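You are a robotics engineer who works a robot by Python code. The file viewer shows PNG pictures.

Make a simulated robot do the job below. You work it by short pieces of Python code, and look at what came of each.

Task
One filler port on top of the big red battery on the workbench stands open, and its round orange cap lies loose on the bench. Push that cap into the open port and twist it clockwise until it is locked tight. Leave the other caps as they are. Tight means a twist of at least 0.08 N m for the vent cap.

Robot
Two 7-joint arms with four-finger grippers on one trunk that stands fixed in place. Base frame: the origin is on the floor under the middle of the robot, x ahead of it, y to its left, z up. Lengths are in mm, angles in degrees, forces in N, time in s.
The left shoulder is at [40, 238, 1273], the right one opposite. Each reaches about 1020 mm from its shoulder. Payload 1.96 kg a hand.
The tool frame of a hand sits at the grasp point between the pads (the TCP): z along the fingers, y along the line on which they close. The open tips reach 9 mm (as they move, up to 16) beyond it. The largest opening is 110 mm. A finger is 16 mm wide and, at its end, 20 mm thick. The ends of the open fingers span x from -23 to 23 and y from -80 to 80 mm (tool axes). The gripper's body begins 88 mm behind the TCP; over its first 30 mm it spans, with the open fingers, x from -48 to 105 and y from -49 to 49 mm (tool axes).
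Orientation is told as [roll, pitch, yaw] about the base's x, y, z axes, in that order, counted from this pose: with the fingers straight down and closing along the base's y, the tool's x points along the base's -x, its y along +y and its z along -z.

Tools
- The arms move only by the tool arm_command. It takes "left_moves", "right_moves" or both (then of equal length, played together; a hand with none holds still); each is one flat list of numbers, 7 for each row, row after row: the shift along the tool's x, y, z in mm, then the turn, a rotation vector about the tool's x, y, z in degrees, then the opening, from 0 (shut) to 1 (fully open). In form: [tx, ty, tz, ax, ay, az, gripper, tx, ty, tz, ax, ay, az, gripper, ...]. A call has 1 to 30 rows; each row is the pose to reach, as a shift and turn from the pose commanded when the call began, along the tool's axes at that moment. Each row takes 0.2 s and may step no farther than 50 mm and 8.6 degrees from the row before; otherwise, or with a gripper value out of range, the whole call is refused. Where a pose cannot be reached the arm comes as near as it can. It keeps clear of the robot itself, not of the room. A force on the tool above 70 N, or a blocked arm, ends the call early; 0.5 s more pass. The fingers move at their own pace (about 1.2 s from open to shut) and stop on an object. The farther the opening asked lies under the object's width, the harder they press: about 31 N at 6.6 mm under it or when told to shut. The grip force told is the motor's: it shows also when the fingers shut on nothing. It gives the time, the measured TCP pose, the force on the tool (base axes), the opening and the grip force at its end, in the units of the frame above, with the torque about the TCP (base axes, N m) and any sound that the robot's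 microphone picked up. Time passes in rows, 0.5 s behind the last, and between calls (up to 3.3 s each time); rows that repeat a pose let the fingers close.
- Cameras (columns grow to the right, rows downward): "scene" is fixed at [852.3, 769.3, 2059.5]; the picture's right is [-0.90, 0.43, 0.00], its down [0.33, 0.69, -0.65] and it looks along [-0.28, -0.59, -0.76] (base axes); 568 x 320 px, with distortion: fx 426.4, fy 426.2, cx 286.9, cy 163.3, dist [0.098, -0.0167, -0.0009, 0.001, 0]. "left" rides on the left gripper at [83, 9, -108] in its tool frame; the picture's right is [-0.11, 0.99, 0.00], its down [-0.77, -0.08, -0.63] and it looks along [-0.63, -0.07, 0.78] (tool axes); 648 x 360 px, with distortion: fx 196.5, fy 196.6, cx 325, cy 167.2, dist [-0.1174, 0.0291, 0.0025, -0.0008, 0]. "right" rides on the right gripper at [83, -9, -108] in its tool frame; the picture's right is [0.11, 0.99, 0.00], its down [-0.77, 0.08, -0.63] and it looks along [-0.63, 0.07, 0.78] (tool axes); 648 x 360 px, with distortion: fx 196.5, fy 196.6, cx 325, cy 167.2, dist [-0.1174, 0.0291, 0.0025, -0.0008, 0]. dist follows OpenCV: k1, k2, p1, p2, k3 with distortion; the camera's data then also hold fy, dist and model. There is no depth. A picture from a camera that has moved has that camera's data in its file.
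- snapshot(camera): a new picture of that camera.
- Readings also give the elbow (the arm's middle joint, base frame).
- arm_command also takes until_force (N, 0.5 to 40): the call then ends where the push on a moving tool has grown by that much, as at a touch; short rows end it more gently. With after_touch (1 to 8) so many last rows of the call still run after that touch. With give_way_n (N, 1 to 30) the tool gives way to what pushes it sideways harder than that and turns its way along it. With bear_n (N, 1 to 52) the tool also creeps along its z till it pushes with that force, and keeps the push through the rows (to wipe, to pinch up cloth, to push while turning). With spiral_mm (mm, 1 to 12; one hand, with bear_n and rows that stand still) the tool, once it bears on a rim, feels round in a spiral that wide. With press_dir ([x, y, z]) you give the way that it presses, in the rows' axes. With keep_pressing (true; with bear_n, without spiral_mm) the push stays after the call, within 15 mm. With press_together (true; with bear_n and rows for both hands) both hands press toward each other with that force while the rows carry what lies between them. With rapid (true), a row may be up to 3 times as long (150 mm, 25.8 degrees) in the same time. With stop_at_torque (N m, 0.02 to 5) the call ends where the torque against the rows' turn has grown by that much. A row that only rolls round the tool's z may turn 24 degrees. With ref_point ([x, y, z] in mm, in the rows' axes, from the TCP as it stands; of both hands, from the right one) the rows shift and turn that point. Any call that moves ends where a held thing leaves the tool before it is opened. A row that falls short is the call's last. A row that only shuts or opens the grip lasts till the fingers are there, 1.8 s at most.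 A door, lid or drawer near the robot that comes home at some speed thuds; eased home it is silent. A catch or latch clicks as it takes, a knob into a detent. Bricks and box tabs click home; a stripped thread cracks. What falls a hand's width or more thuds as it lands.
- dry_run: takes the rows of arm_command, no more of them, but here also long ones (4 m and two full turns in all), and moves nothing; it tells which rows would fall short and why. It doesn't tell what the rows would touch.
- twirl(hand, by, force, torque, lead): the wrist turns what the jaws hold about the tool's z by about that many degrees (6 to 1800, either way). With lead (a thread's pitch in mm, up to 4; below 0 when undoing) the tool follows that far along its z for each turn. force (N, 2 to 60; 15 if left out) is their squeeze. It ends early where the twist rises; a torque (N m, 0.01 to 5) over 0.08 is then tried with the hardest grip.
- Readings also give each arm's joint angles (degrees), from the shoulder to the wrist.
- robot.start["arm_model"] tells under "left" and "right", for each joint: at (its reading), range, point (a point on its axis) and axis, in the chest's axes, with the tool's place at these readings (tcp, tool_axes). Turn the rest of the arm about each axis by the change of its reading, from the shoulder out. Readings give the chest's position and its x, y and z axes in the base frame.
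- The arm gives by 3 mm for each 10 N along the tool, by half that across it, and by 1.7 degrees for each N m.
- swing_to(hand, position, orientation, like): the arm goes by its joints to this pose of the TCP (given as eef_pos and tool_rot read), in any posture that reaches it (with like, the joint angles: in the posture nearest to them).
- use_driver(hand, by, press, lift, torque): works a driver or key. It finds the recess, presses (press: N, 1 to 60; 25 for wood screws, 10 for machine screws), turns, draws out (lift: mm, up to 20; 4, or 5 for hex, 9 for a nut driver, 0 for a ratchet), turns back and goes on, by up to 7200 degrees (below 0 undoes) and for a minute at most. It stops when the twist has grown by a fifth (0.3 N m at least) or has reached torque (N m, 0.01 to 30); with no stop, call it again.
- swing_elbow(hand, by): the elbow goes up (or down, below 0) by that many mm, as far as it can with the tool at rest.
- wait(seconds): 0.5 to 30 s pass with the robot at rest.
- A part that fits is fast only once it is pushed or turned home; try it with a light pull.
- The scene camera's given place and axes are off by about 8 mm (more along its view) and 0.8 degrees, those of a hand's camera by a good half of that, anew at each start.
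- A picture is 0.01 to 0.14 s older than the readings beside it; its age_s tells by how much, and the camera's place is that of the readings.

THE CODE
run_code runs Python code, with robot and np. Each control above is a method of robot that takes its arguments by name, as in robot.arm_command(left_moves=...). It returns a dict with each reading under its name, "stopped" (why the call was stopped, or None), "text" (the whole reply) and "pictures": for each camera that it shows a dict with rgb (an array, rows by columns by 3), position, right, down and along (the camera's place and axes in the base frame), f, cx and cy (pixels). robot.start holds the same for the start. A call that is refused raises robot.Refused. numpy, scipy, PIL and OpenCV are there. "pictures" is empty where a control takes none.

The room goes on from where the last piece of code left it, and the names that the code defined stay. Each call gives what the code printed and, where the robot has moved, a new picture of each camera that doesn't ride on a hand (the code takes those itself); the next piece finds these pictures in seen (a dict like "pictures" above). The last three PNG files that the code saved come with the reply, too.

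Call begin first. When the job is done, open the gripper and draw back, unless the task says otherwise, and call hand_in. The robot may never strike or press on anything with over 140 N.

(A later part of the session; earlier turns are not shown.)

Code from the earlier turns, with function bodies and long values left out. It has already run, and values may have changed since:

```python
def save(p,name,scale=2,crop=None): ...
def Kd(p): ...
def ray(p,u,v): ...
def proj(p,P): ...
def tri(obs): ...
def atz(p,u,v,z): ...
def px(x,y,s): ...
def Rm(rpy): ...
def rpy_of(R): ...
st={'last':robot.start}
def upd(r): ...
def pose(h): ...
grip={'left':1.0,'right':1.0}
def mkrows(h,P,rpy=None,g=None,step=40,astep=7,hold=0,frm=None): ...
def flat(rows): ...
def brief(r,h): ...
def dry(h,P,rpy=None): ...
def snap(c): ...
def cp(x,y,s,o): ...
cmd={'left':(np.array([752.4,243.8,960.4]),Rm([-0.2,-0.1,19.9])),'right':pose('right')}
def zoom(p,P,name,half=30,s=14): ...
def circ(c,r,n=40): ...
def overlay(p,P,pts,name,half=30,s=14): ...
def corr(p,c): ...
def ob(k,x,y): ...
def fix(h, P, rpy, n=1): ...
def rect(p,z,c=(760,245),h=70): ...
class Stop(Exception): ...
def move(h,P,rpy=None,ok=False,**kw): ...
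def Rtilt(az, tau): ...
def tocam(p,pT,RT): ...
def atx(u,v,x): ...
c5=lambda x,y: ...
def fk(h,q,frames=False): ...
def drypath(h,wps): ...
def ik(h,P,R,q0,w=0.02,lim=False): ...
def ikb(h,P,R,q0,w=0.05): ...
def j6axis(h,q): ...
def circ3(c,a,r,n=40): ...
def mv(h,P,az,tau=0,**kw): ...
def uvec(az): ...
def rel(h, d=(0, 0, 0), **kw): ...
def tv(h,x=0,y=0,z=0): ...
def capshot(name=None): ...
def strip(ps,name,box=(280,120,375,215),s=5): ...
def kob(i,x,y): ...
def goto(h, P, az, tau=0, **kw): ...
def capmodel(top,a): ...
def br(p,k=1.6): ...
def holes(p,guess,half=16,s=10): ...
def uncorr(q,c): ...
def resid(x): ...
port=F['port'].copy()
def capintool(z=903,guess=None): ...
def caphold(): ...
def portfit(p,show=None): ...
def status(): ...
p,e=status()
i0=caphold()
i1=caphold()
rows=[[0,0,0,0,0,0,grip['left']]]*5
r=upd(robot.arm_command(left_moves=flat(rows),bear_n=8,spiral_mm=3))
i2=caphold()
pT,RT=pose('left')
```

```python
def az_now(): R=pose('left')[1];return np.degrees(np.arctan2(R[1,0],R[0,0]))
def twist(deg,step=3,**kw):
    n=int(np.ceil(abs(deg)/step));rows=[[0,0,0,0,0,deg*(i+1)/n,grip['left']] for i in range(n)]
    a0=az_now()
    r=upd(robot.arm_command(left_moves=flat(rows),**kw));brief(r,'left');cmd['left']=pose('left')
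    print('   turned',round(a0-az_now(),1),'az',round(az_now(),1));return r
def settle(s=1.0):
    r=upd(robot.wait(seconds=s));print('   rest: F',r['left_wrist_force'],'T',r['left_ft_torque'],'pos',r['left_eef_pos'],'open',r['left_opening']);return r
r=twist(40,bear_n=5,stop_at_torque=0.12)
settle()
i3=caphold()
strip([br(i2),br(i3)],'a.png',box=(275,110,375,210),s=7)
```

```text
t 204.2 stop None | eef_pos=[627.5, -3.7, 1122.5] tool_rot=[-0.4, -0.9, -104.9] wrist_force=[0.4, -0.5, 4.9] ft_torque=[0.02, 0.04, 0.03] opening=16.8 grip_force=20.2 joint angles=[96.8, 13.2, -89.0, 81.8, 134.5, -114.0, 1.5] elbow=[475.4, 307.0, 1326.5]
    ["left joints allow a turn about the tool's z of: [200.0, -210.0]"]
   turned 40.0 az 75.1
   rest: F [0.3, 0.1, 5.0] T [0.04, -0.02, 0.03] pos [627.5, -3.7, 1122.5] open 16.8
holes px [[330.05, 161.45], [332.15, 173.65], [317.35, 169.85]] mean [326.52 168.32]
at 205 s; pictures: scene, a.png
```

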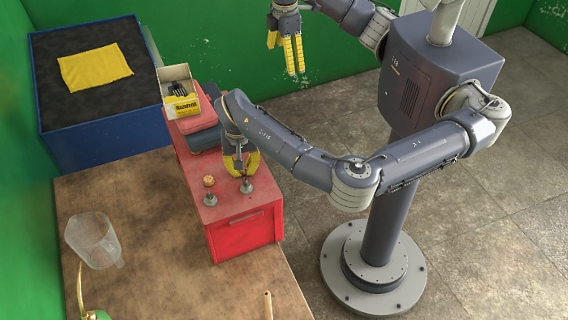

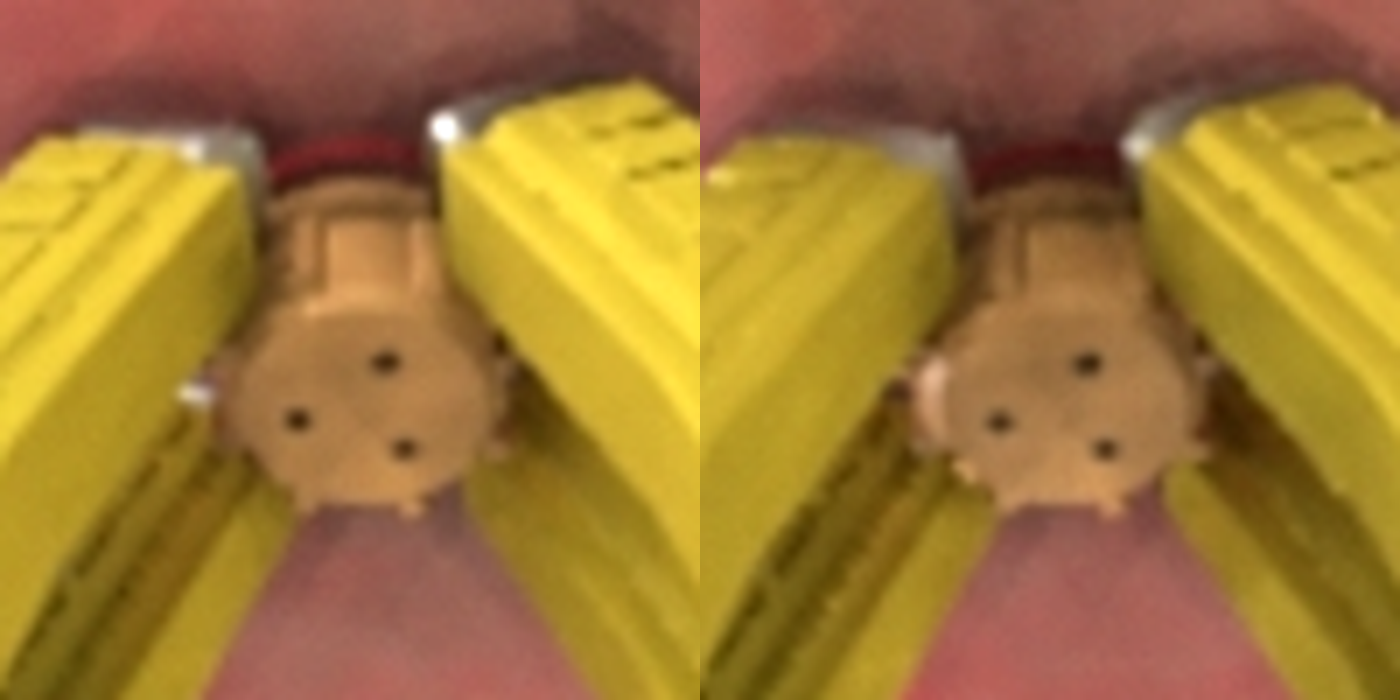

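```python
r=twist(45,bear_n=5,stop_at_torque=0.10)
settle()
i4=caphold()
strip([br(i3),br(i4)],'a.png',box=(275,110,375,210),s=7)
```

```text
t 208.6 stop None | eef_pos=[626.6, -3.6, 1121.8] tool_rot=[0.1, -0.8, -149.9] wrist_force=[0.6, -0.1, 5.7] ft_torque=[0.03, -0.03, 0.01] opening=16.8 grip_force=21.3 joint angles=[91.2, 12.6, -80.0, 81.7, 134.1, -124.6, -37.0] elbow=[478.1, 303.1, 1289.3]
    ["left joints allow a turn about the tool's z of: [160.0, -250.0]"]
   turned 44.9 az 30.1
   rest: F [0.0, 0.0, 4.7] T [-0.02, -0.06, -0.01] pos [626.6, -3.6, 1121.8] open 16.8
holes px [[330.15, 161.55], [332.85, 173.85], [317.55, 169.95]] mean [326.85 168.45]
at 210 s; pictures: scene, a.png
```

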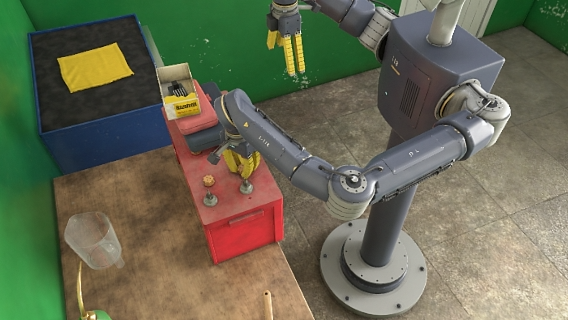

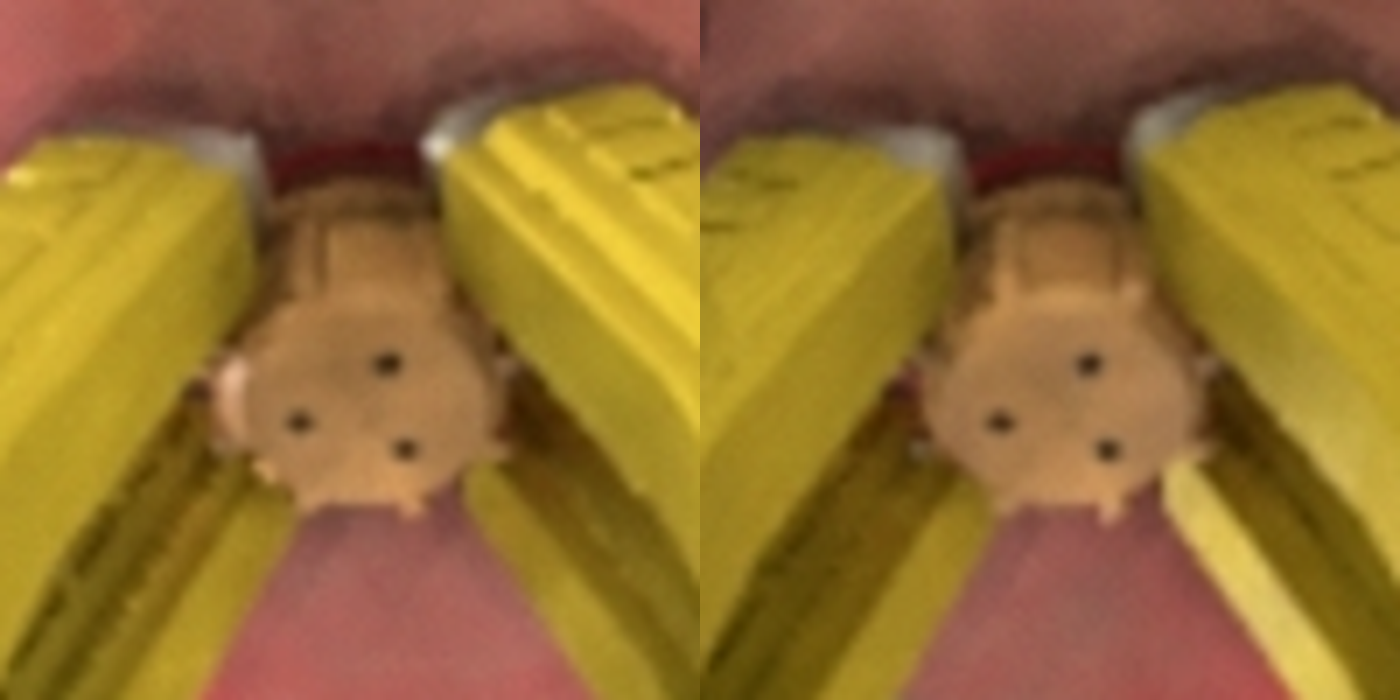

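```python
r=rel('left',(0,0,1.5),hold=1)
r=rel('left',g=0.2,hold=2)
r=rel('left',(0,0,3),g=0.28,hold=2)
r=rel('left',(0,0,18),step=5)
v1=capshot()
r=goto('left',[627.3,-3.6,1145],120,astep=6,hold=2)
v2=capshot()
capP=np.array([627.3,-3.6,1125.5])
H=[holes(p,proj(p,capP)[0]) for p in (v1,v2)]
print(tri([(p,*h[0].mean(0)) for p,h in zip((v1,v2),H)]))
strip([br(v1),br(v2)],'a.png',box=(275,95,375,195),s=7)
```

```text
t 210.1 stop None | eef_pos=[626.6, -3.6, 1121.9] tool_rot=[-0.1, -0.7, -149.9] wrist_force=[1.2, 0.3, 3.9] ft_torque=[-0.03, -0.01, -0.02] opening=16.8 grip_force=21.2 joint angles=[91.2, 12.6, -80.1, 81.7, 134.1, -124.6, -36.9] elbow=[478.1, 303.1, 1289.3]
    ["left joints allow a turn about the tool's z of: [160.0, -250.0]"]
t 211.5 stop None | eef_pos=[627.9, -3.3, 1119.8] tool_rot=[-0.1, -0.7, -149.9] wrist_force=[-0.2, -0.2, 1.0] ft_torque=[0.01, 0.03, -0.02] opening=23.1 grip_force=4.2 joint angles=[91.2, 12.6, -80.1, 81.7, 133.9, -124.5, -36.9] elbow=[478.1, 303.1, 1289.3]
    ["left joints allow a turn about the tool's z of: [160.0, -250.0]"]
t 212.2 stop None | eef_pos=[629.4, -4.1, 1123.0] tool_rot=[-0.1, -0.7, -149.8] wrist_force=[1.0, -0.2, 0.5] ft_torque=[-0.01, 0.02, 0.01] opening=31.5 grip_force=3.8 joint angles=[91.4, 12.5, -80.1, 81.4, 134.2, -124.6, -37.0] elbow=[477.1, 303.4, 1291.6]
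    ["left joints allow a turn about the tool's z of: [160.0, -250.0]"]
t 213.4 stop None | eef_pos=[627.6, -2.8, 1141.1] tool_rot=[-0.1, -0.7, -149.9] wrist_force=[0.9, 0.7, 0.3] ft_torque=[-0.02, -0.02, -0.03] opening=31.5 grip_force=3.4 joint angles=[93.4, 12.4, -80.4, 80.9, 136.4, -125.2, -36.7] elbow=[479.1, 300.0, 1305.0]
    ["left joints allow a turn about the tool's z of: [160.0, -250.0]"]
t 216.9 stop None | eef_pos=[627.6, -3.1, 1145.0] tool_rot=[0.2, -0.4, -60.1] wrist_force=[0.3, -0.4, 0.0] ft_torque=[-0.01, 0.01, 0.04] opening=31.5 grip_force=3.7 joint angles=[106.2, 12.4, -100.6, 81.6, 138.7, -102.9, 39.1] elbow=[464.6, 301.3, 1389.8]
    ["left joints allow a turn about the tool's z of: [250.0, -160.0]"]
(array([ 626.9,   -2.5, 1126.3]), [0.3, 0.3])
at 217 s; pictures: scene, a.png
```

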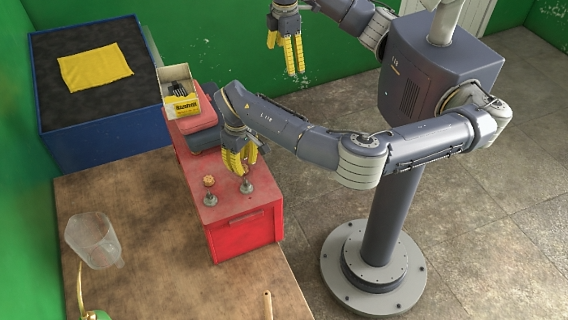

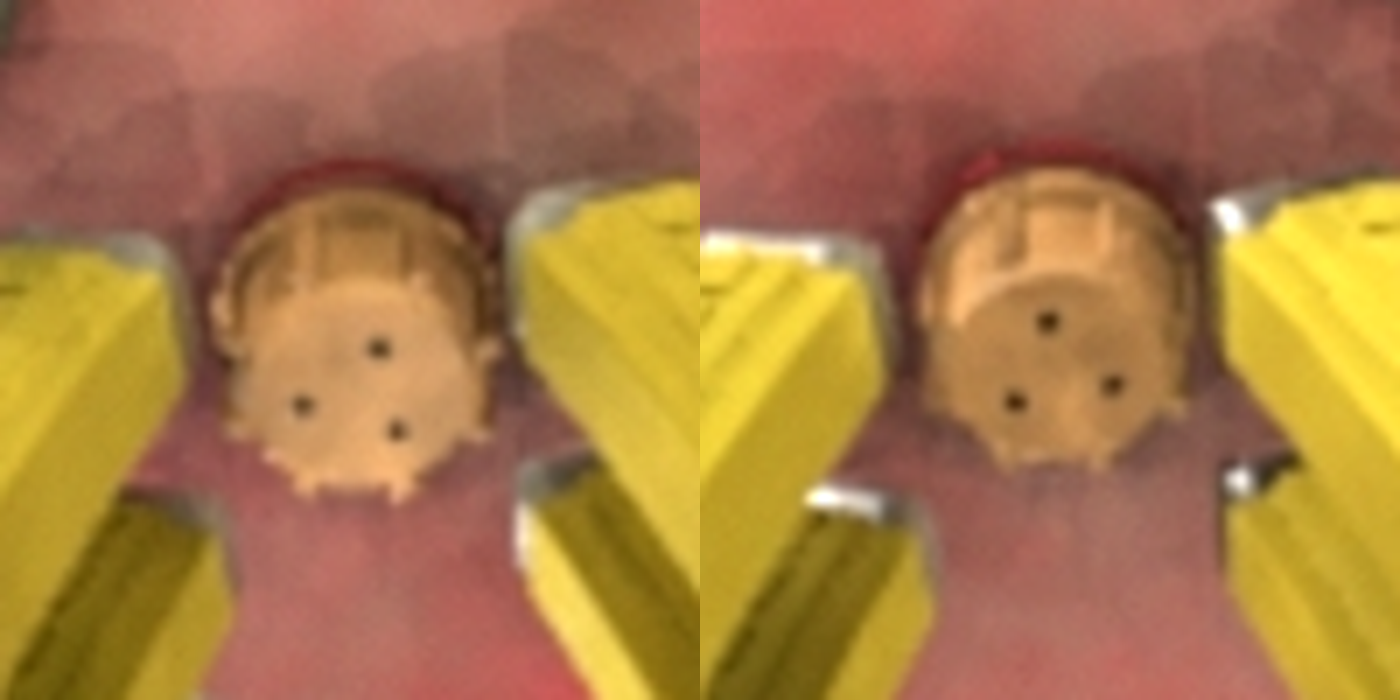

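```python
r=rel('left',(-0.3,0,-18),step=4,hold=1)
r=rel('left',(0,0,-10),step=0.6,until_force=2.5,ok=True)
zb=r['left_eef_pos'][2]
r=rel('left',(0,0,1.8),hold=2)
p,T,im=capintool(1126,capP)
strip([br(p)],'a.png',box=(275,110,375,210),s=7)
```

```text
t 218.2 stop None | eef_pos=[626.9, -4.2, 1126.7] tool_rot=[0.1, -0.4, -60.3] wrist_force=[-0.1, 0.2, 1.4] ft_torque=[-0.01, -0.02, 0.01] opening=31.5 grip_force=3.8 joint angles=[104.7, 12.4, -100.8, 82.2, 136.7, -101.7, 39.0] elbow=[467.1, 302.3, 1382.0]
    ["left joints allow a turn about the tool's z of: [250.0, -160.0]"]
t 221.7 stop stopped in row 15 (left hand): the force on the tool changed by as much as was asked; the commanded pose now lies on the row's line, as far along as the tool got | eef_pos=[626.2, -4.2, 1121.6] tool_rot=[0.1, -0.4, -60.3] wrist_force=[0.5, -0.2, 0.8] ft_torque=[0.03, 0.02, -0.01] opening=31.5 grip_force=3.8 joint angles=[104.2, 12.4, -100.9, 82.4, 136.0, -101.2, 39.0] elbow=[465.6, 302.2, 1376.6]
    ["left joints allow a turn about the tool's z of: [250.0, -160.0]", "stopped in row 15 (left hand): the force on the tool changed by as much as was asked; the commanded pose now lies on the row's line, as far along as the tool got"]
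t 222.6 stop stopped in row 3 (left hand): the held thing left the tool; the commanded pose is now the measured one | eef_pos=[626.8, -5.8, 1123.5] tool_rot=[0.1, -0.4, -60.3] wrist_force=[0.2, -0.4, -0.3] ft_torque=[0.0, 0.0, -0.01] opening=31.5 grip_force=4.0 joint angles=[104.4, 12.4, -100.9, 82.3, 136.2, -101.3, 39.0] elbow=[466.7, 303.3, 1380.0]
    ["left joints allow a turn about the tool's z of: [250.0, -160.0]", 'stopped in row 3 (left hand): the held thing left the tool; the commanded pose is now the measured one']
Traceback (most recent call last):
  File "code61", line 5, in <module>
    r=rel('left',(0,0,1.8),hold=2)
  File "code33", line 4, in rel
    return move(h,cmd[h][0]+np.array(d,float),None,**kw)
  File "code22", line 6, in move
    if r['stopped'] and not ok: raise Stop(r['stopped'])
                                ^^^^^^^^^^^^^^^^^^^^^^^^
Stop: stopped in row 3 (left hand): the held thing left the tool; the commanded pose is now the measured one
at 223 s; pictures: scene
```

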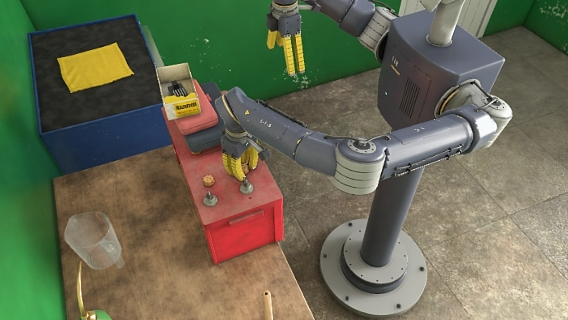

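```python
p,T,im=capintool(1126,capP)
strip([br(p)],'a.png',box=(265,100,385,220),s=7)
```

```text
cap [ 627.7   -2.3 1126. ] tool [ 2.6  2.5 -2.5]
at 223 s; pictures: a.png
```

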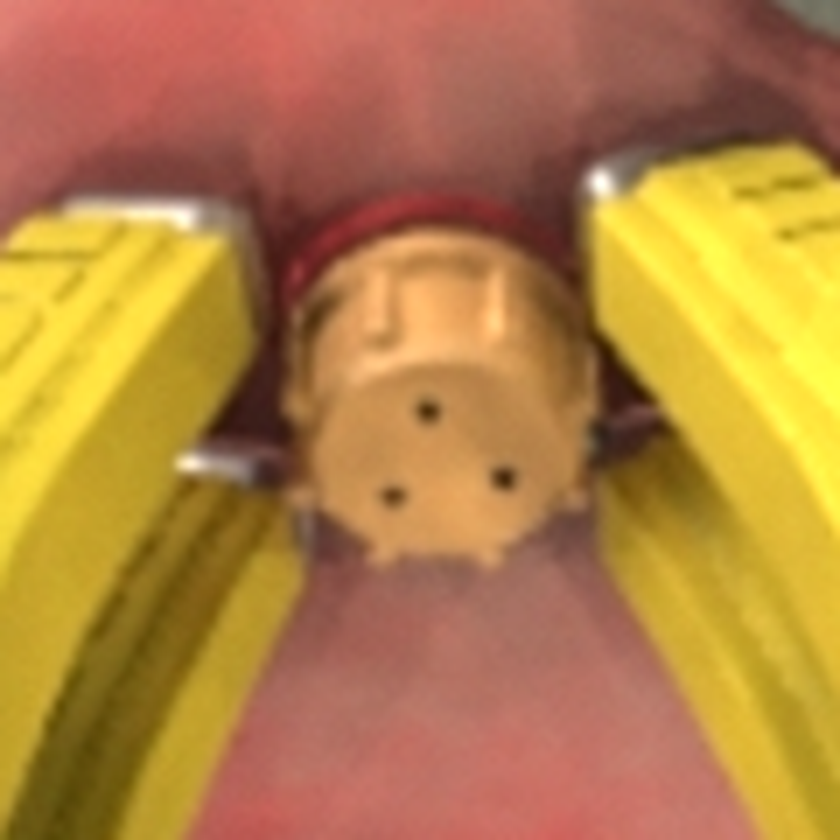

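```python
r=rel('left',(0.4,1.3,-0.6),hold=2,ok=True)
r=rel('left',g=0.17,hold=2,ok=True)
r=rel('left',g=0.10,hold=3,ok=True)
w0=capshot()
r=twist(45,bear_n=4,stop_at_torque=0.10)
settle()
w1=capshot()
strip([br(w0),br(w1)],'a.png',box=(275,110,375,210),s=7)
```

```text
t 223.3 stop None | eef_pos=[627.4, -3.2, 1122.1] tool_rot=[0.1, -0.4, -60.3] wrist_force=[-0.7, 0.6, -0.4] ft_torque=[0.02, -0.03, 0.01] opening=31.5 grip_force=3.8 joint angles=[104.3, 12.5, -100.9, 82.3, 136.2, -101.4, 38.9] elbow=[467.1, 303.8, 1377.0]
    ["left joints allow a turn about the tool's z of: [250.0, -160.0]"]
t 224.5 stop None | eef_pos=[627.2, -2.1, 1122.1] tool_rot=[0.1, -0.4, -60.3] wrist_force=[0.0, 0.0, 0.2] ft_torque=[0.02, 0.0, 0.01] opening=20.1 grip_force=4.5 joint angles=[104.4, 12.6, -100.9, 82.6, 136.2, -101.3, 39.0] elbow=[467.1, 303.8, 1377.0]
    ["left joints allow a turn about the tool's z of: [250.0, -160.0]"]
t 226.1 stop None | eef_pos=[627.6, -4.4, 1122.0] tool_rot=[0.1, -0.4, -60.2] wrist_force=[1.1, 0.2, 0.8] ft_torque=[0.0, 0.02, 0.0] opening=16.2 grip_force=17.7 joint angles=[104.3, 12.6, -100.9, 82.5, 136.1, -101.3, 39.0] elbow=[468.3, 307.5, 1375.2]
    ["left joints allow a turn about the tool's z of: [250.0, -160.0]"]
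t 229.5 stop None | eef_pos=[626.9, -3.2, 1120.8] tool_rot=[0.2, -0.1, -105.3] wrist_force=[-0.3, 0.5, 4.7] ft_torque=[0.02, -0.01, 0.05] opening=16.8 grip_force=19.5 joint angles=[98.3, 13.2, -91.3, 82.3, 134.0, -111.5, 0.2] elbow=[474.9, 308.1, 1334.9]
    ["left joints allow a turn about the tool's z of: [200.0, -210.0]"]
   turned 45.1 az 74.7
   rest: F [0.6, -0.2, 4.1] T [0.01, 0.02, 0.0] pos [626.9, -3.2, 1120.8] open 17.1
at 231 s; pictures: scene, a.png
```

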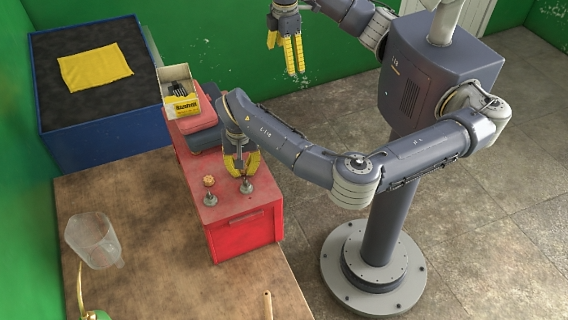

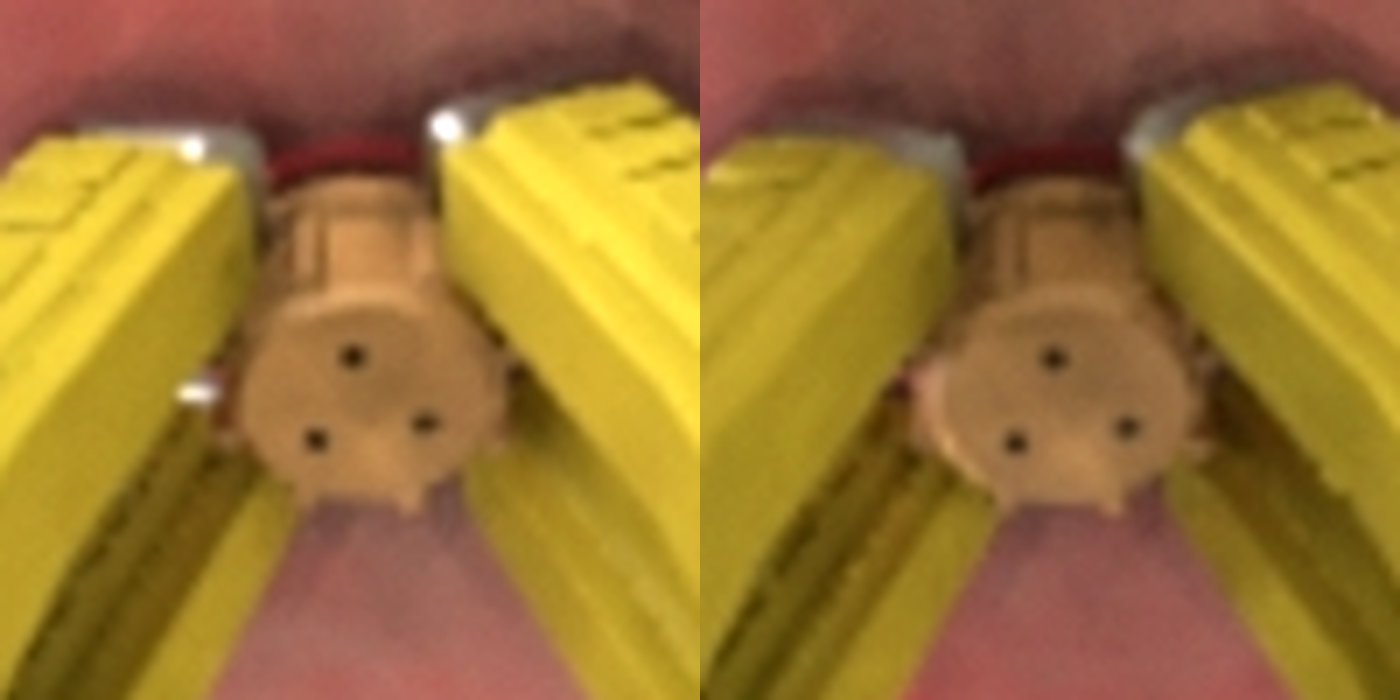

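```python
r=twist(45,bear_n=3,stop_at_torque=0.10)
settle()
w2=capshot()
strip([br(w1),br(w2)],'a.png',box=(275,110,375,210),s=7)
```

```text
t 233.9 stop None | eef_pos=[627.0, -3.3, 1120.5] tool_rot=[0.4, -0.1, -150.2] wrist_force=[-1.0, -0.7, 3.8] ft_torque=[0.03, 0.0, -0.01] opening=16.9 grip_force=19.5 joint angles=[92.5, 12.9, -82.1, 82.3, 133.2, -121.7, -38.7] elbow=[478.0, 304.1, 1298.0]
    ["left joints allow a turn about the tool's z of: [160.0, -250.0]"]
   turned 45.0 az 29.8
   rest: F [0.2, 0.0, 2.4] T [0.01, 0.01, 0.04] pos [627.0, -3.3, 1120.5] open 16.9
at 235 s; pictures: scene, a.png
```

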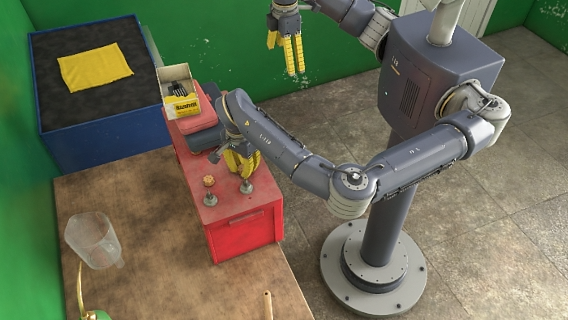

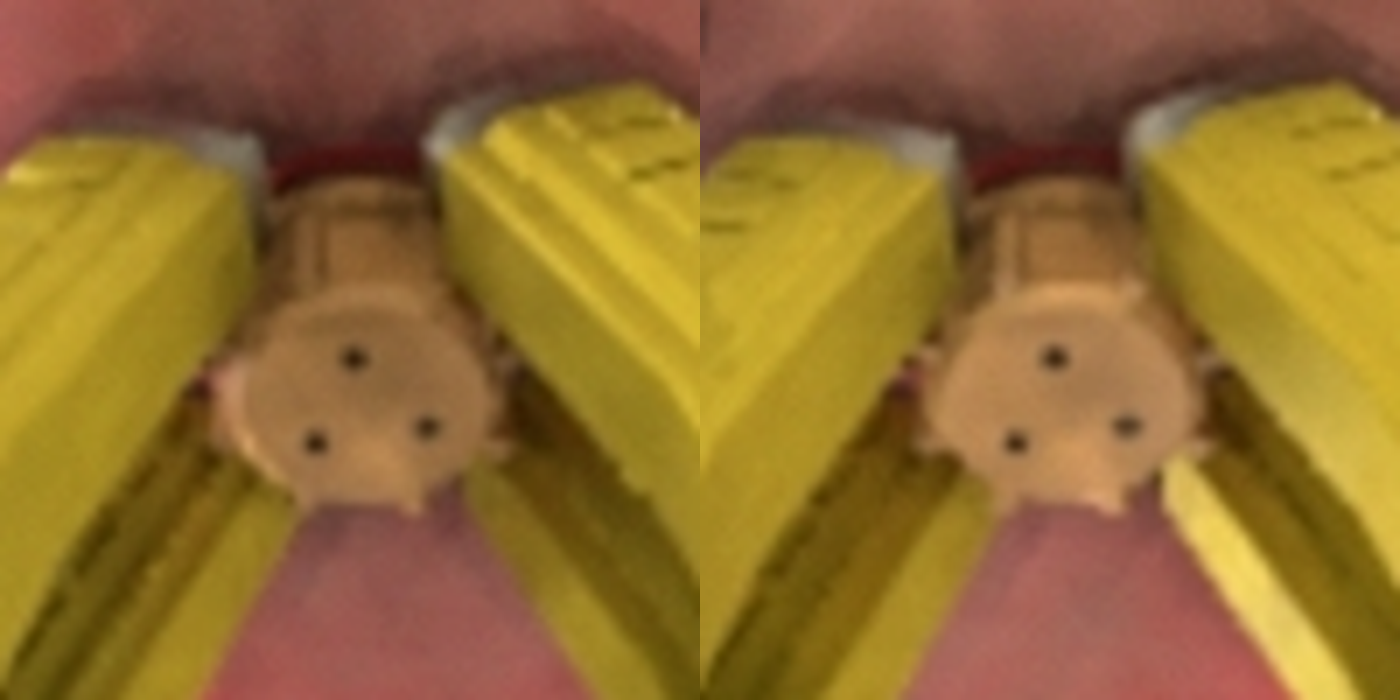

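```python
def release():
    rel('left',(0,0,2.5),hold=1,ok=True)
    rel('left',g=0.2,hold=2,ok=True)
    rel('left',(0,0,3),g=0.28,hold=2,ok=True)
    rel('left',(0,0,18),step=5,ok=True)
def regrip(az,z=1122.2):
    v1=capshot()
    goto('left',[627.3,-3.4,1143],az,astep=6,hold=2)
    v2=capshot()
    H=[holes(p,proj(p,capP)[0]) for p in (v1,v2)]
    print('cap top',tri([(p,*h[0].mean(0)) for p,h in zip((v1,v2),H)]))
    r=st['last'];d=np.array([627.3,-3.4,z+3])-r['left_eef_pos']
    r=rel('left',d,step=3,hold=2,until_force=3)
    d=np.array([627.3,-3.4,z])-r['left_eef_pos']
    r=rel('left',d*[0.5,0.5,1],step=1,hold=2,ok=True)
    rel('left',g=0.17,hold=2,ok=True)
    rel('left',g=0.10,hold=3,ok=True)
    return v1,v2
release()
v1,v2=regrip(120)
w0=capshot()
strip([br(v1),br(v2),br(w0)],'a.png',box=(280,100,375,200),s=6)
```

```text
t 235.3 stop None | eef_pos=[627.0, -3.3, 1120.7] tool_rot=[0.3, -0.2, -150.3] wrist_force=[0.2, -1.0, 0.0] ft_torque=[0.01, -0.02, -0.03] opening=16.3 grip_force=18.3 joint angles=[92.5, 12.9, -82.2, 82.3, 133.3, -121.7, -38.7] elbow=[478.0, 304.1, 1298.0]
    ["left joints allow a turn about the tool's z of: [160.0, -250.0]"]
t 236.3 stop None | eef_pos=[628.2, -3.9, 1123.6] tool_rot=[0.4, -0.2, -150.3] wrist_force=[0.0, -0.3, 0.1] ft_torque=[0.0, 0.0, -0.02] opening=22.6 grip_force=4.8 joint angles=[92.6, 12.9, -82.2, 82.3, 133.4, -121.8, -38.7] elbow=[479.9, 303.1, 1296.4]
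    ["left joints allow a turn about the tool's z of: [160.0, -250.0]"]
t 237.0 stop None | eef_pos=[627.9, -3.4, 1126.4] tool_rot=[0.3, -0.1, -150.3] wrist_force=[1.1, 0.4, 1.0] ft_torque=[0.0, 0.0, 0.01] opening=32.1 grip_force=3.3 joint angles=[93.0, 12.9, -82.2, 82.2, 133.8, -121.9, -38.6] elbow=[478.2, 309.2, 1300.4]
    ["left joints allow a turn about the tool's z of: [160.0, -250.0]"]
t 238.1 stop None | eef_pos=[626.0, -1.7, 1142.8] tool_rot=[0.4, -0.1, -150.2] wrist_force=[0.4, 0.3, 0.0] ft_torque=[-0.01, 0.03, -0.01] opening=32.4 grip_force=4.0 joint angles=[94.9, 12.9, -82.4, 81.8, 136.0, -122.6, -38.3] elbow=[476.9, 303.0, 1315.5]
    ["left joints allow a turn about the tool's z of: [160.0, -250.0]"]
t 241.8 stop None | eef_pos=[628.9, -5.2, 1143.8] tool_rot=[0.3, 0.1, -59.8] wrist_force=[-0.5, -0.1, -0.2] ft_torque=[-0.01, 0.03, 0.0] opening=32.4 grip_force=4.3 joint angles=[108.0, 11.4, -103.9, 81.0, 139.8, -100.2, 37.3] elbow=[462.6, 295.7, 1402.5]
    ["left joints allow a turn about the tool's z of: [250.0, -160.0]"]
cap top (array([ 627.5,   -1.3, 1128.8]), [0.4, 0.4])
t 243.9 stop None | eef_pos=[627.9, -2.7, 1126.0] tool_rot=[0.4, 0.1, -60.0] wrist_force=[-0.3, 0.5, 0.0] ft_torque=[0.01, -0.04, 0.0] opening=32.4 grip_force=3.6 joint angles=[106.6, 12.0, -104.2, 82.1, 137.7, -98.9, 37.3] elbow=[464.3, 301.6, 1388.8]
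    ["left joints allow a turn about the tool's z of: [250.0, -160.0]"]
t 245.2 stop None | eef_pos=[626.4, -2.6, 1123.0] tool_rot=[0.4, 0.1, -60.0] wrist_force=[0.3, -0.4, -0.2] ft_torque=[-0.04, -0.02, 0.0] opening=32.4 grip_force=4.1 joint angles=[106.3, 12.0, -104.2, 82.3, 137.3, -98.5, 37.4] elbow=[464.6, 298.5, 1388.9]
    ["left joints allow a turn about the tool's z of: [250.0, -160.0]"]
t 246.6 stop None | eef_pos=[626.4, -2.6, 1123.0] tool_rot=[0.4, 0.1, -60.0] wrist_force=[-0.3, 0.4, 0.0] ft_torque=[0.01, -0.01, 0.01] opening=20.0 grip_force=4.4 joint angles=[106.3, 12.0, -104.2, 82.3, 137.3, -98.5, 37.4] elbow=[464.6, 298.5, 1388.9]
    ["left joints allow a turn about the tool's z of: [250.0, -160.0]"]
t 248.2 stop None | eef_pos=[627.1, -3.1, 1122.1] tool_rot=[0.4, 0.0, -60.0] wrist_force=[3.7, -2.3, 0.9] ft_torque=[-0.05, -0.01, -0.03] opening=16.4 grip_force=18.5 joint angles=[106.3, 12.0, -104.2, 82.4, 137.2, -98.4, 37.4] elbow=[463.4, 298.9, 1387.4]
    ["left joints allow a turn about the tool's z of: [250.0, -160.0]"]
at 248 s; pictures: scene, a.png
```

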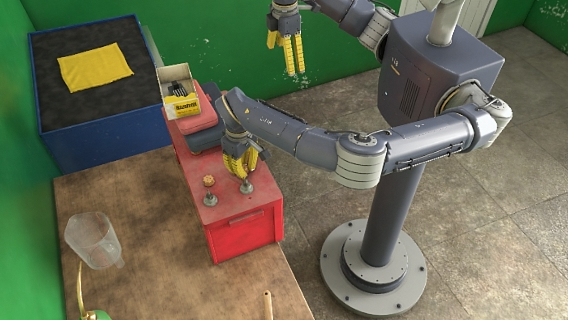

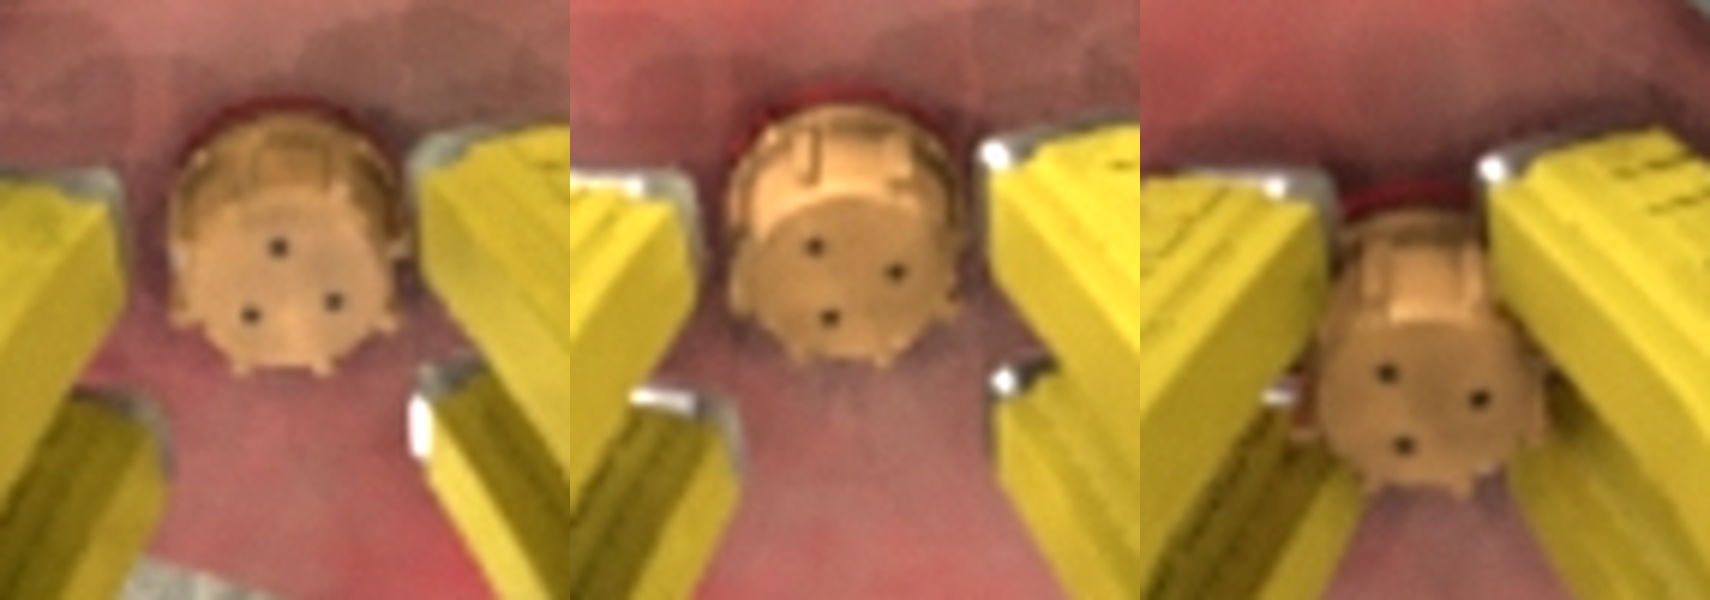

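```python
r=rel('left',(0.6,-0.4,0),hold=2,ok=True)
r=twist(45,step=2,bear_n=3,stop_at_torque=0.10)
settle()
w1=capshot()
if not r['stopped']:
    r=twist(45,step=2,bear_n=3,stop_at_torque=0.10)
    settle()
w2=capshot()
strip([br(w0),br(w1),br(w2)],'a.png',box=(280,115,375,210),s=6)
```

```text
t 248.9 stop None | eef_pos=[627.1, -3.2, 1122.1] tool_rot=[0.4, 0.0, -60.0] wrist_force=[0.4, 0.0, -0.5] ft_torque=[-0.01, 0.01, 0.0] opening=16.8 grip_force=18.7 joint angles=[106.3, 12.0, -104.2, 82.3, 137.3, -98.5, 37.4] elbow=[463.4, 298.9, 1387.4]
    ["left joints allow a turn about the tool's z of: [250.0, -160.0]"]
t 253.8 stop None | eef_pos=[628.6, -3.8, 1122.0] tool_rot=[0.2, 0.0, -104.6] wrist_force=[-0.3, -0.8, 2.9] ft_torque=[0.0, 0.0, 0.02] opening=17.5 grip_force=20.1 joint angles=[100.0, 13.0, -94.1, 82.3, 134.6, -108.6, -1.0] elbow=[471.9, 306.1, 1349.2]
    ["left joints allow a turn about the tool's z of: [200.0, -210.0]"]
   turned 44.6 az 75.4
   rest: F [0.6, -1.3, 3.5] T [-0.02, 0.02, 0.01] pos [628.6, -3.8, 1121.9] open 17.5
t 259.7 stop None | eef_pos=[628.7, -3.9, 1121.6] tool_rot=[0.2, 0.4, -149.7] wrist_force=[-0.6, 0.0, 2.5] ft_torque=[0.0, 0.02, 0.04] opening=17.5 grip_force=18.9 joint angles=[94.1, 13.0, -84.8, 82.4, 133.2, -119.0, -39.8] elbow=[475.1, 305.1, 1307.5]
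    ["left joints allow a turn about the tool's z of: [160.0, -250.0]"]
   turned 45.1 az 30.3
   rest: F [0.3, -0.3, 3.2] T [-0.02, 0.04, -0.03] pos [628.7, -3.9, 1121.6] open 17.5
at 261 s; pictures: scene, a.png
```

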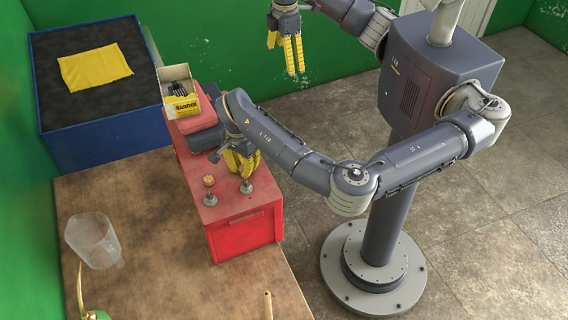

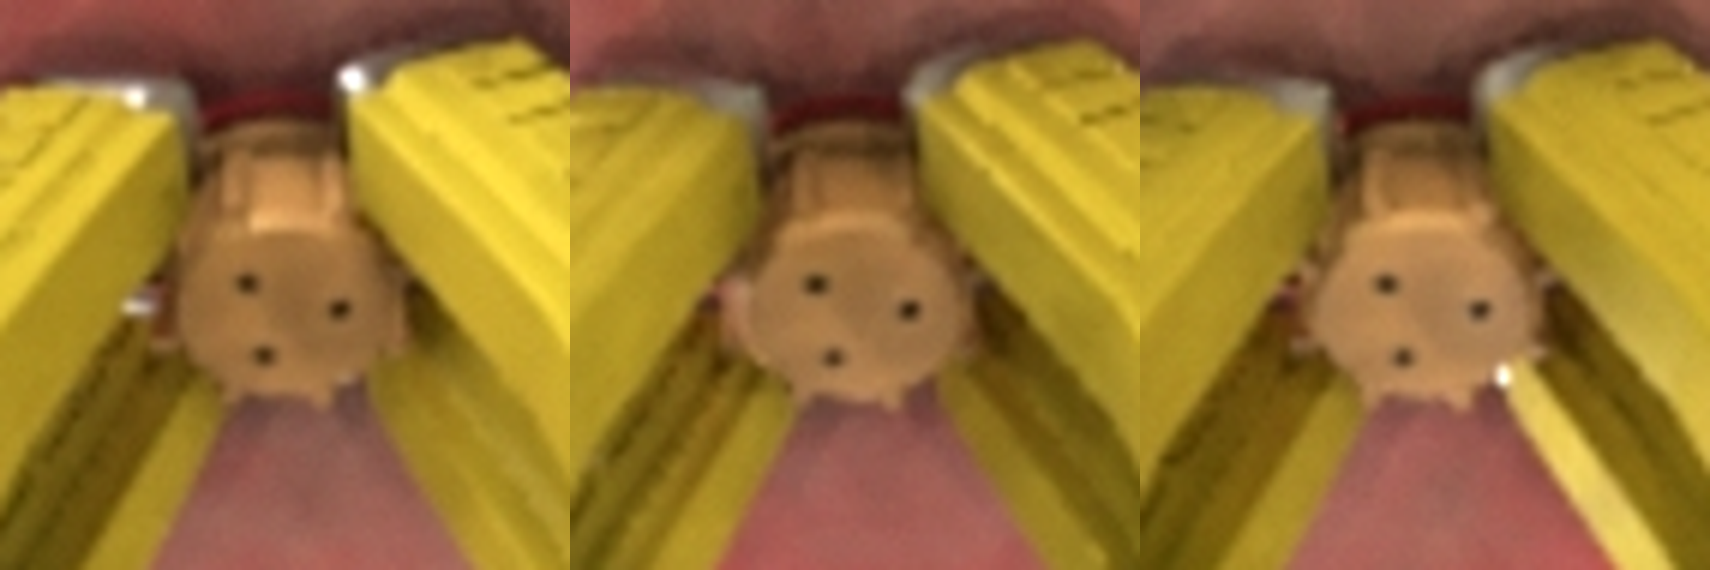

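```python
r=rel('left',(0,0,1.2),hold=2,ok=True);settle(0.5)
r=rel('left',(0,0,4),step=0.4,until_force=3.5,ok=True);settle(0.5)
w3=capshot()
strip([br(w2),br(w3)],'a.png',box=(280,115,375,210),s=7)
```

```text
t 261.3 stop None | eef_pos=[628.7, -3.9, 1121.6] tool_rot=[0.1, 0.4, -149.8] wrist_force=[0.4, -0.5, 1.0] ft_torque=[-0.02, -0.01, 0.0] opening=16.7 grip_force=18.7 joint angles=[94.1, 13.0, -84.8, 82.4, 133.3, -119.0, -39.8] elbow=[475.1, 305.1, 1307.5]
    ["left joints allow a turn about the tool's z of: [160.0, -250.0]"]
   rest: F [-0.3, -0.7, 0.2] T [0.01, -0.01, 0.01] pos [628.7, -3.9, 1121.7] open 16.7
t 263.7 stop stopped in row 7 (left hand): the force on the tool changed by as much as was asked; the commanded pose now lies on the row's line, as far along as the tool got | eef_pos=[628.7, -4.0, 1122.0] tool_rot=[0.1, 0.4, -149.7] wrist_force=[-0.3, 0.6, 0.4] ft_torque=[-0.01, 0.0, 0.05] opening=16.1 grip_force=19.9 joint angles=[94.2, 13.0, -84.8, 82.3, 133.4, -119.0, -39.8] elbow=[477.2, 302.7, 1308.0]
    ["left joints allow a turn about the tool's z of: [160.0, -250.0]", "stopped in row 7 (left hand): the force on the tool changed by as much as was asked; the commanded pose now lies on the row's line, as far along as the tool got"]
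   rest: F [-1.2, 0.5, -0.2] T [0.0, 0.02, 0.0] pos [628.7, -4.0, 1122.0] open 16.1
at 264 s; pictures: scene, a.png
```

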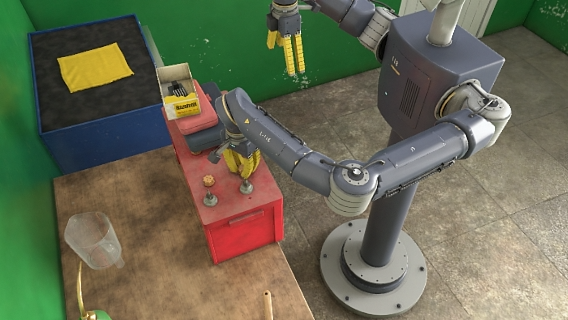

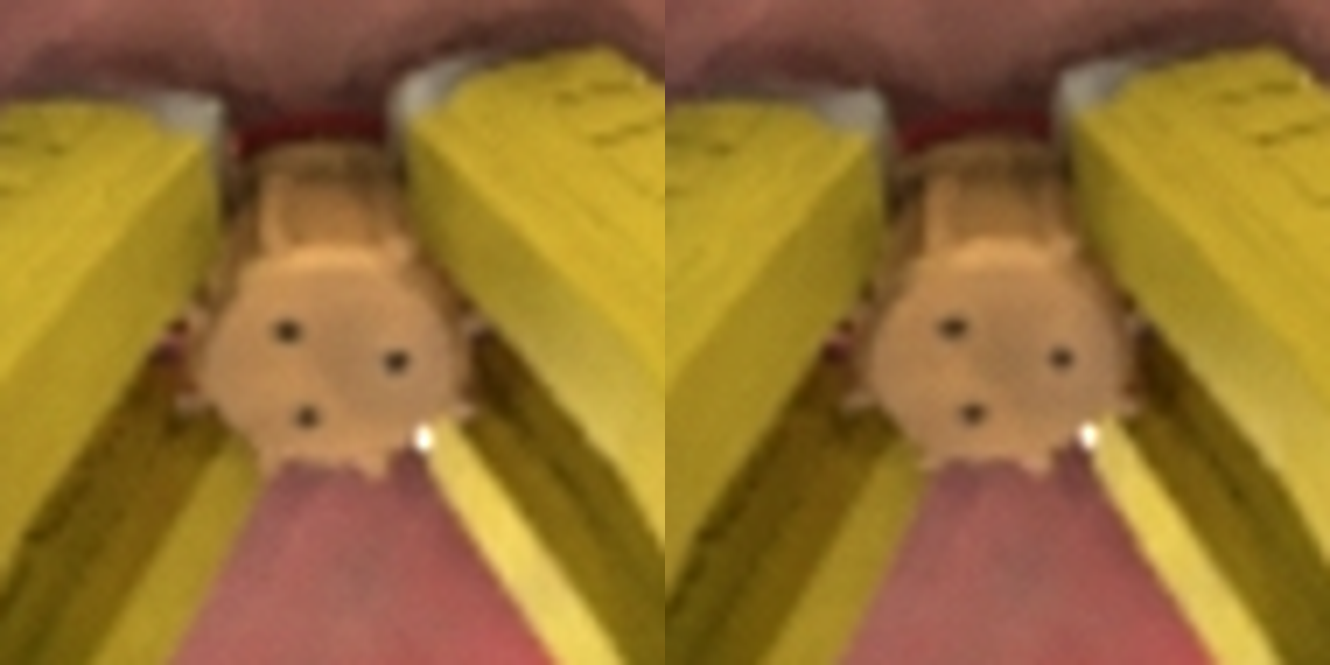

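```python
def release(up=1.0):
    rel('left',(0,0,up),hold=1,ok=True)
    rel('left',g=0.2,hold=2,ok=True)
    rel('left',(0,0,3),g=0.28,hold=2,ok=True)
    rel('left',(0,0,18),step=5,ok=True)
def ease():
    r=upd(robot.wait(seconds=0.6));f=np.array(r['left_wrist_force']);print('   F',f)
    if np.hypot(f[0],f[1])>1.8: rel('left',(0.15*f[0],0.15*f[1],0),hold=2,ok=True)
def stroke(tq=0.10):
    for k in range(2):
        r=twist(45,step=2,bear_n=3,stop_at_torque=tq);settle()
        if r['stopped']: break
    return r
release(0.3)
v1,v2=regrip(120,1121.8)
ease();w0=capshot()
r=stroke();w1=capshot()
strip([br(v2),br(w0),br(w1)],'a.png',box=(280,105,375,205),s=6)
```

```text
t 264.6 stop None | eef_pos=[628.7, -4.0, 1122.0] tool_rot=[0.1, 0.3, -149.7] wrist_force=[-0.5, 0.1, 0.2] ft_torque=[-0.01, 0.01, 0.04] opening=16.1 grip_force=20.1 joint angles=[94.2, 13.0, -84.8, 82.3, 133.4, -119.0, -39.8] elbow=[477.2, 302.7, 1308.0]
    ["left joints allow a turn about the tool's z of: [160.0, -250.0]"]
t 265.8 stop None | eef_pos=[628.7, -3.9, 1122.0] tool_rot=[0.1, 0.3, -149.7] wrist_force=[-1.3, 1.0, 0.0] ft_torque=[0.0, 0.01, 0.01] opening=23.5 grip_force=4.8 joint angles=[94.2, 12.9, -84.8, 82.3, 133.4, -119.0, -39.8] elbow=[477.2, 302.7, 1308.0]
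    ["left joints allow a turn about the tool's z of: [160.0, -250.0]"]
t 266.6 stop None | eef_pos=[626.9, -3.0, 1125.7] tool_rot=[0.1, 0.3, -149.7] wrist_force=[-0.5, -0.3, -0.6] ft_torque=[-0.01, -0.01, 0.01] opening=31.8 grip_force=3.7 joint angles=[94.6, 12.9, -84.9, 82.2, 133.8, -119.2, -39.7] elbow=[478.8, 304.7, 1312.5]
    ["left joints allow a turn about the tool's z of: [160.0, -250.0]"]
t 267.7 stop None | eef_pos=[627.1, -2.3, 1143.5] tool_rot=[0.1, 0.3, -149.7] wrist_force=[-0.7, 0.4, 0.7] ft_torque=[-0.03, 0.0, 0.01] opening=31.8 grip_force=3.7 joint angles=[96.4, 12.8, -85.0, 81.6, 136.0, -120.0, -39.5] elbow=[475.5, 304.6, 1324.6]
    ["left joints allow a turn about the tool's z of: [160.0, -250.0]"]
t 271.2 stop None | eef_pos=[627.2, -3.7, 1142.8] tool_rot=[0.1, 0.1, -60.2] wrist_force=[0.7, 0.8, 1.0] ft_torque=[0.01, -0.01, 0.0] opening=31.8 grip_force=3.2 joint angles=[109.2, 11.3, -106.0, 81.2, 140.6, -98.2, 35.6] elbow=[458.9, 291.5, 1411.8]
    ["left joints allow a turn about the tool's z of: [250.0, -160.0]"]
cap top (array([ 627.6,   -3.4, 1123.7]), [0.6, 0.6])
t 273.2 stop None | eef_pos=[627.0, -3.6, 1124.2] tool_rot=[0.2, 0.2, -60.2] wrist_force=[0.4, -1.2, 0.1] ft_torque=[-0.01, -0.03, -0.01] opening=31.8 grip_force=4.1 joint angles=[107.7, 11.4, -106.2, 81.8, 138.6, -96.9, 35.6] elbow=[459.8, 290.5, 1398.4]
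    ["left joints allow a turn about the tool's z of: [250.0, -160.0]"]
t 274.3 stop None | eef_pos=[627.9, -3.6, 1122.7] tool_rot=[0.2, 0.2, -60.2] wrist_force=[-0.3, 0.1, 1.2] ft_torque=[-0.01, 0.01, 0.02] opening=31.8 grip_force=4.0 joint angles=[107.4, 11.4, -106.2, 81.9, 138.3, -96.7, 35.5] elbow=[461.1, 293.4, 1393.9]
    ["left joints allow a turn about the tool's z of: [250.0, -160.0]"]
t 275.5 stop None | eef_pos=[627.9, -3.5, 1122.7] tool_rot=[0.2, 0.2, -60.2] wrist_force=[-0.2, -1.6, -0.3] ft_torque=[-0.01, 0.0, -0.04] opening=20.3 grip_force=4.4 joint angles=[107.4, 11.4, -106.2, 81.9, 138.2, -96.7, 35.5] elbow=[461.1, 293.4, 1393.9]
    ["left joints allow a turn about the tool's z of: [250.0, -160.0]"]
t 277.1 stop None | eef_pos=[627.7, -3.1, 1123.2] tool_rot=[0.2, 0.2, -60.2] wrist_force=[0.3, 0.7, 0.5] ft_torque=[0.0, 0.02, 0.02] opening=16.5 grip_force=21.0 joint angles=[107.5, 11.5, -106.3, 81.9, 138.3, -96.8, 35.6] elbow=[461.9, 298.9, 1397.0]
    ["left joints allow a turn about the tool's z of: [250.0, -160.0]"]
   F [0.5 0.5 0.3]
t 282.7 stop None | eef_pos=[627.6, -3.1, 1122.6] tool_rot=[-0.4, 0.0, -105.2] wrist_force=[-3.1, 2.3, 2.9] ft_torque=[0.02, 0.03, 0.03] opening=16.5 grip_force=20.4 joint angles=[101.1, 12.7, -95.9, 81.8, 135.5, -107.1, -2.8] elbow=[469.7, 305.0, 1353.5]
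    ["left joints allow a turn about the tool's z of: [200.0, -210.0]"]
   turned 45.0 az 74.8
   rest: F [-4.6, 2.8, 3.4] T [0.01, 0.03, 0.04] pos [627.6, -3.1, 1122.6] open 17.1
t 289.9 stop stopped in row 21 (left hand): the torque grew by the amount asked; the commanded pose is now the measured one | eef_pos=[626.8, -1.8, 1121.8] tool_rot=[-0.3, 0.0, -143.8] wrist_force=[-1.0, -0.6, -0.4] ft_torque=[-0.03, 0.02, -0.05] opening=16.7 grip_force=19.9 joint angles=[96.0, 12.8, -87.8, 81.9, 134.1, -116.2, -35.7] elbow=[475.0, 302.3, 1317.4]
    ["left joints allow a turn about the tool's z of: [170.0, -250.0]", 'stopped in row 21 (left hand): the torque grew by the amount asked; the commanded pose is now the measured one']
   turned 38.4 az 36.2
   rest: F [1.0, -0.6, -1.2] T [-0.01, -0.02, -0.03] pos [626.8, -1.8, 1121.8] open 16.7
at 291 s; pictures: scene, a.png
```

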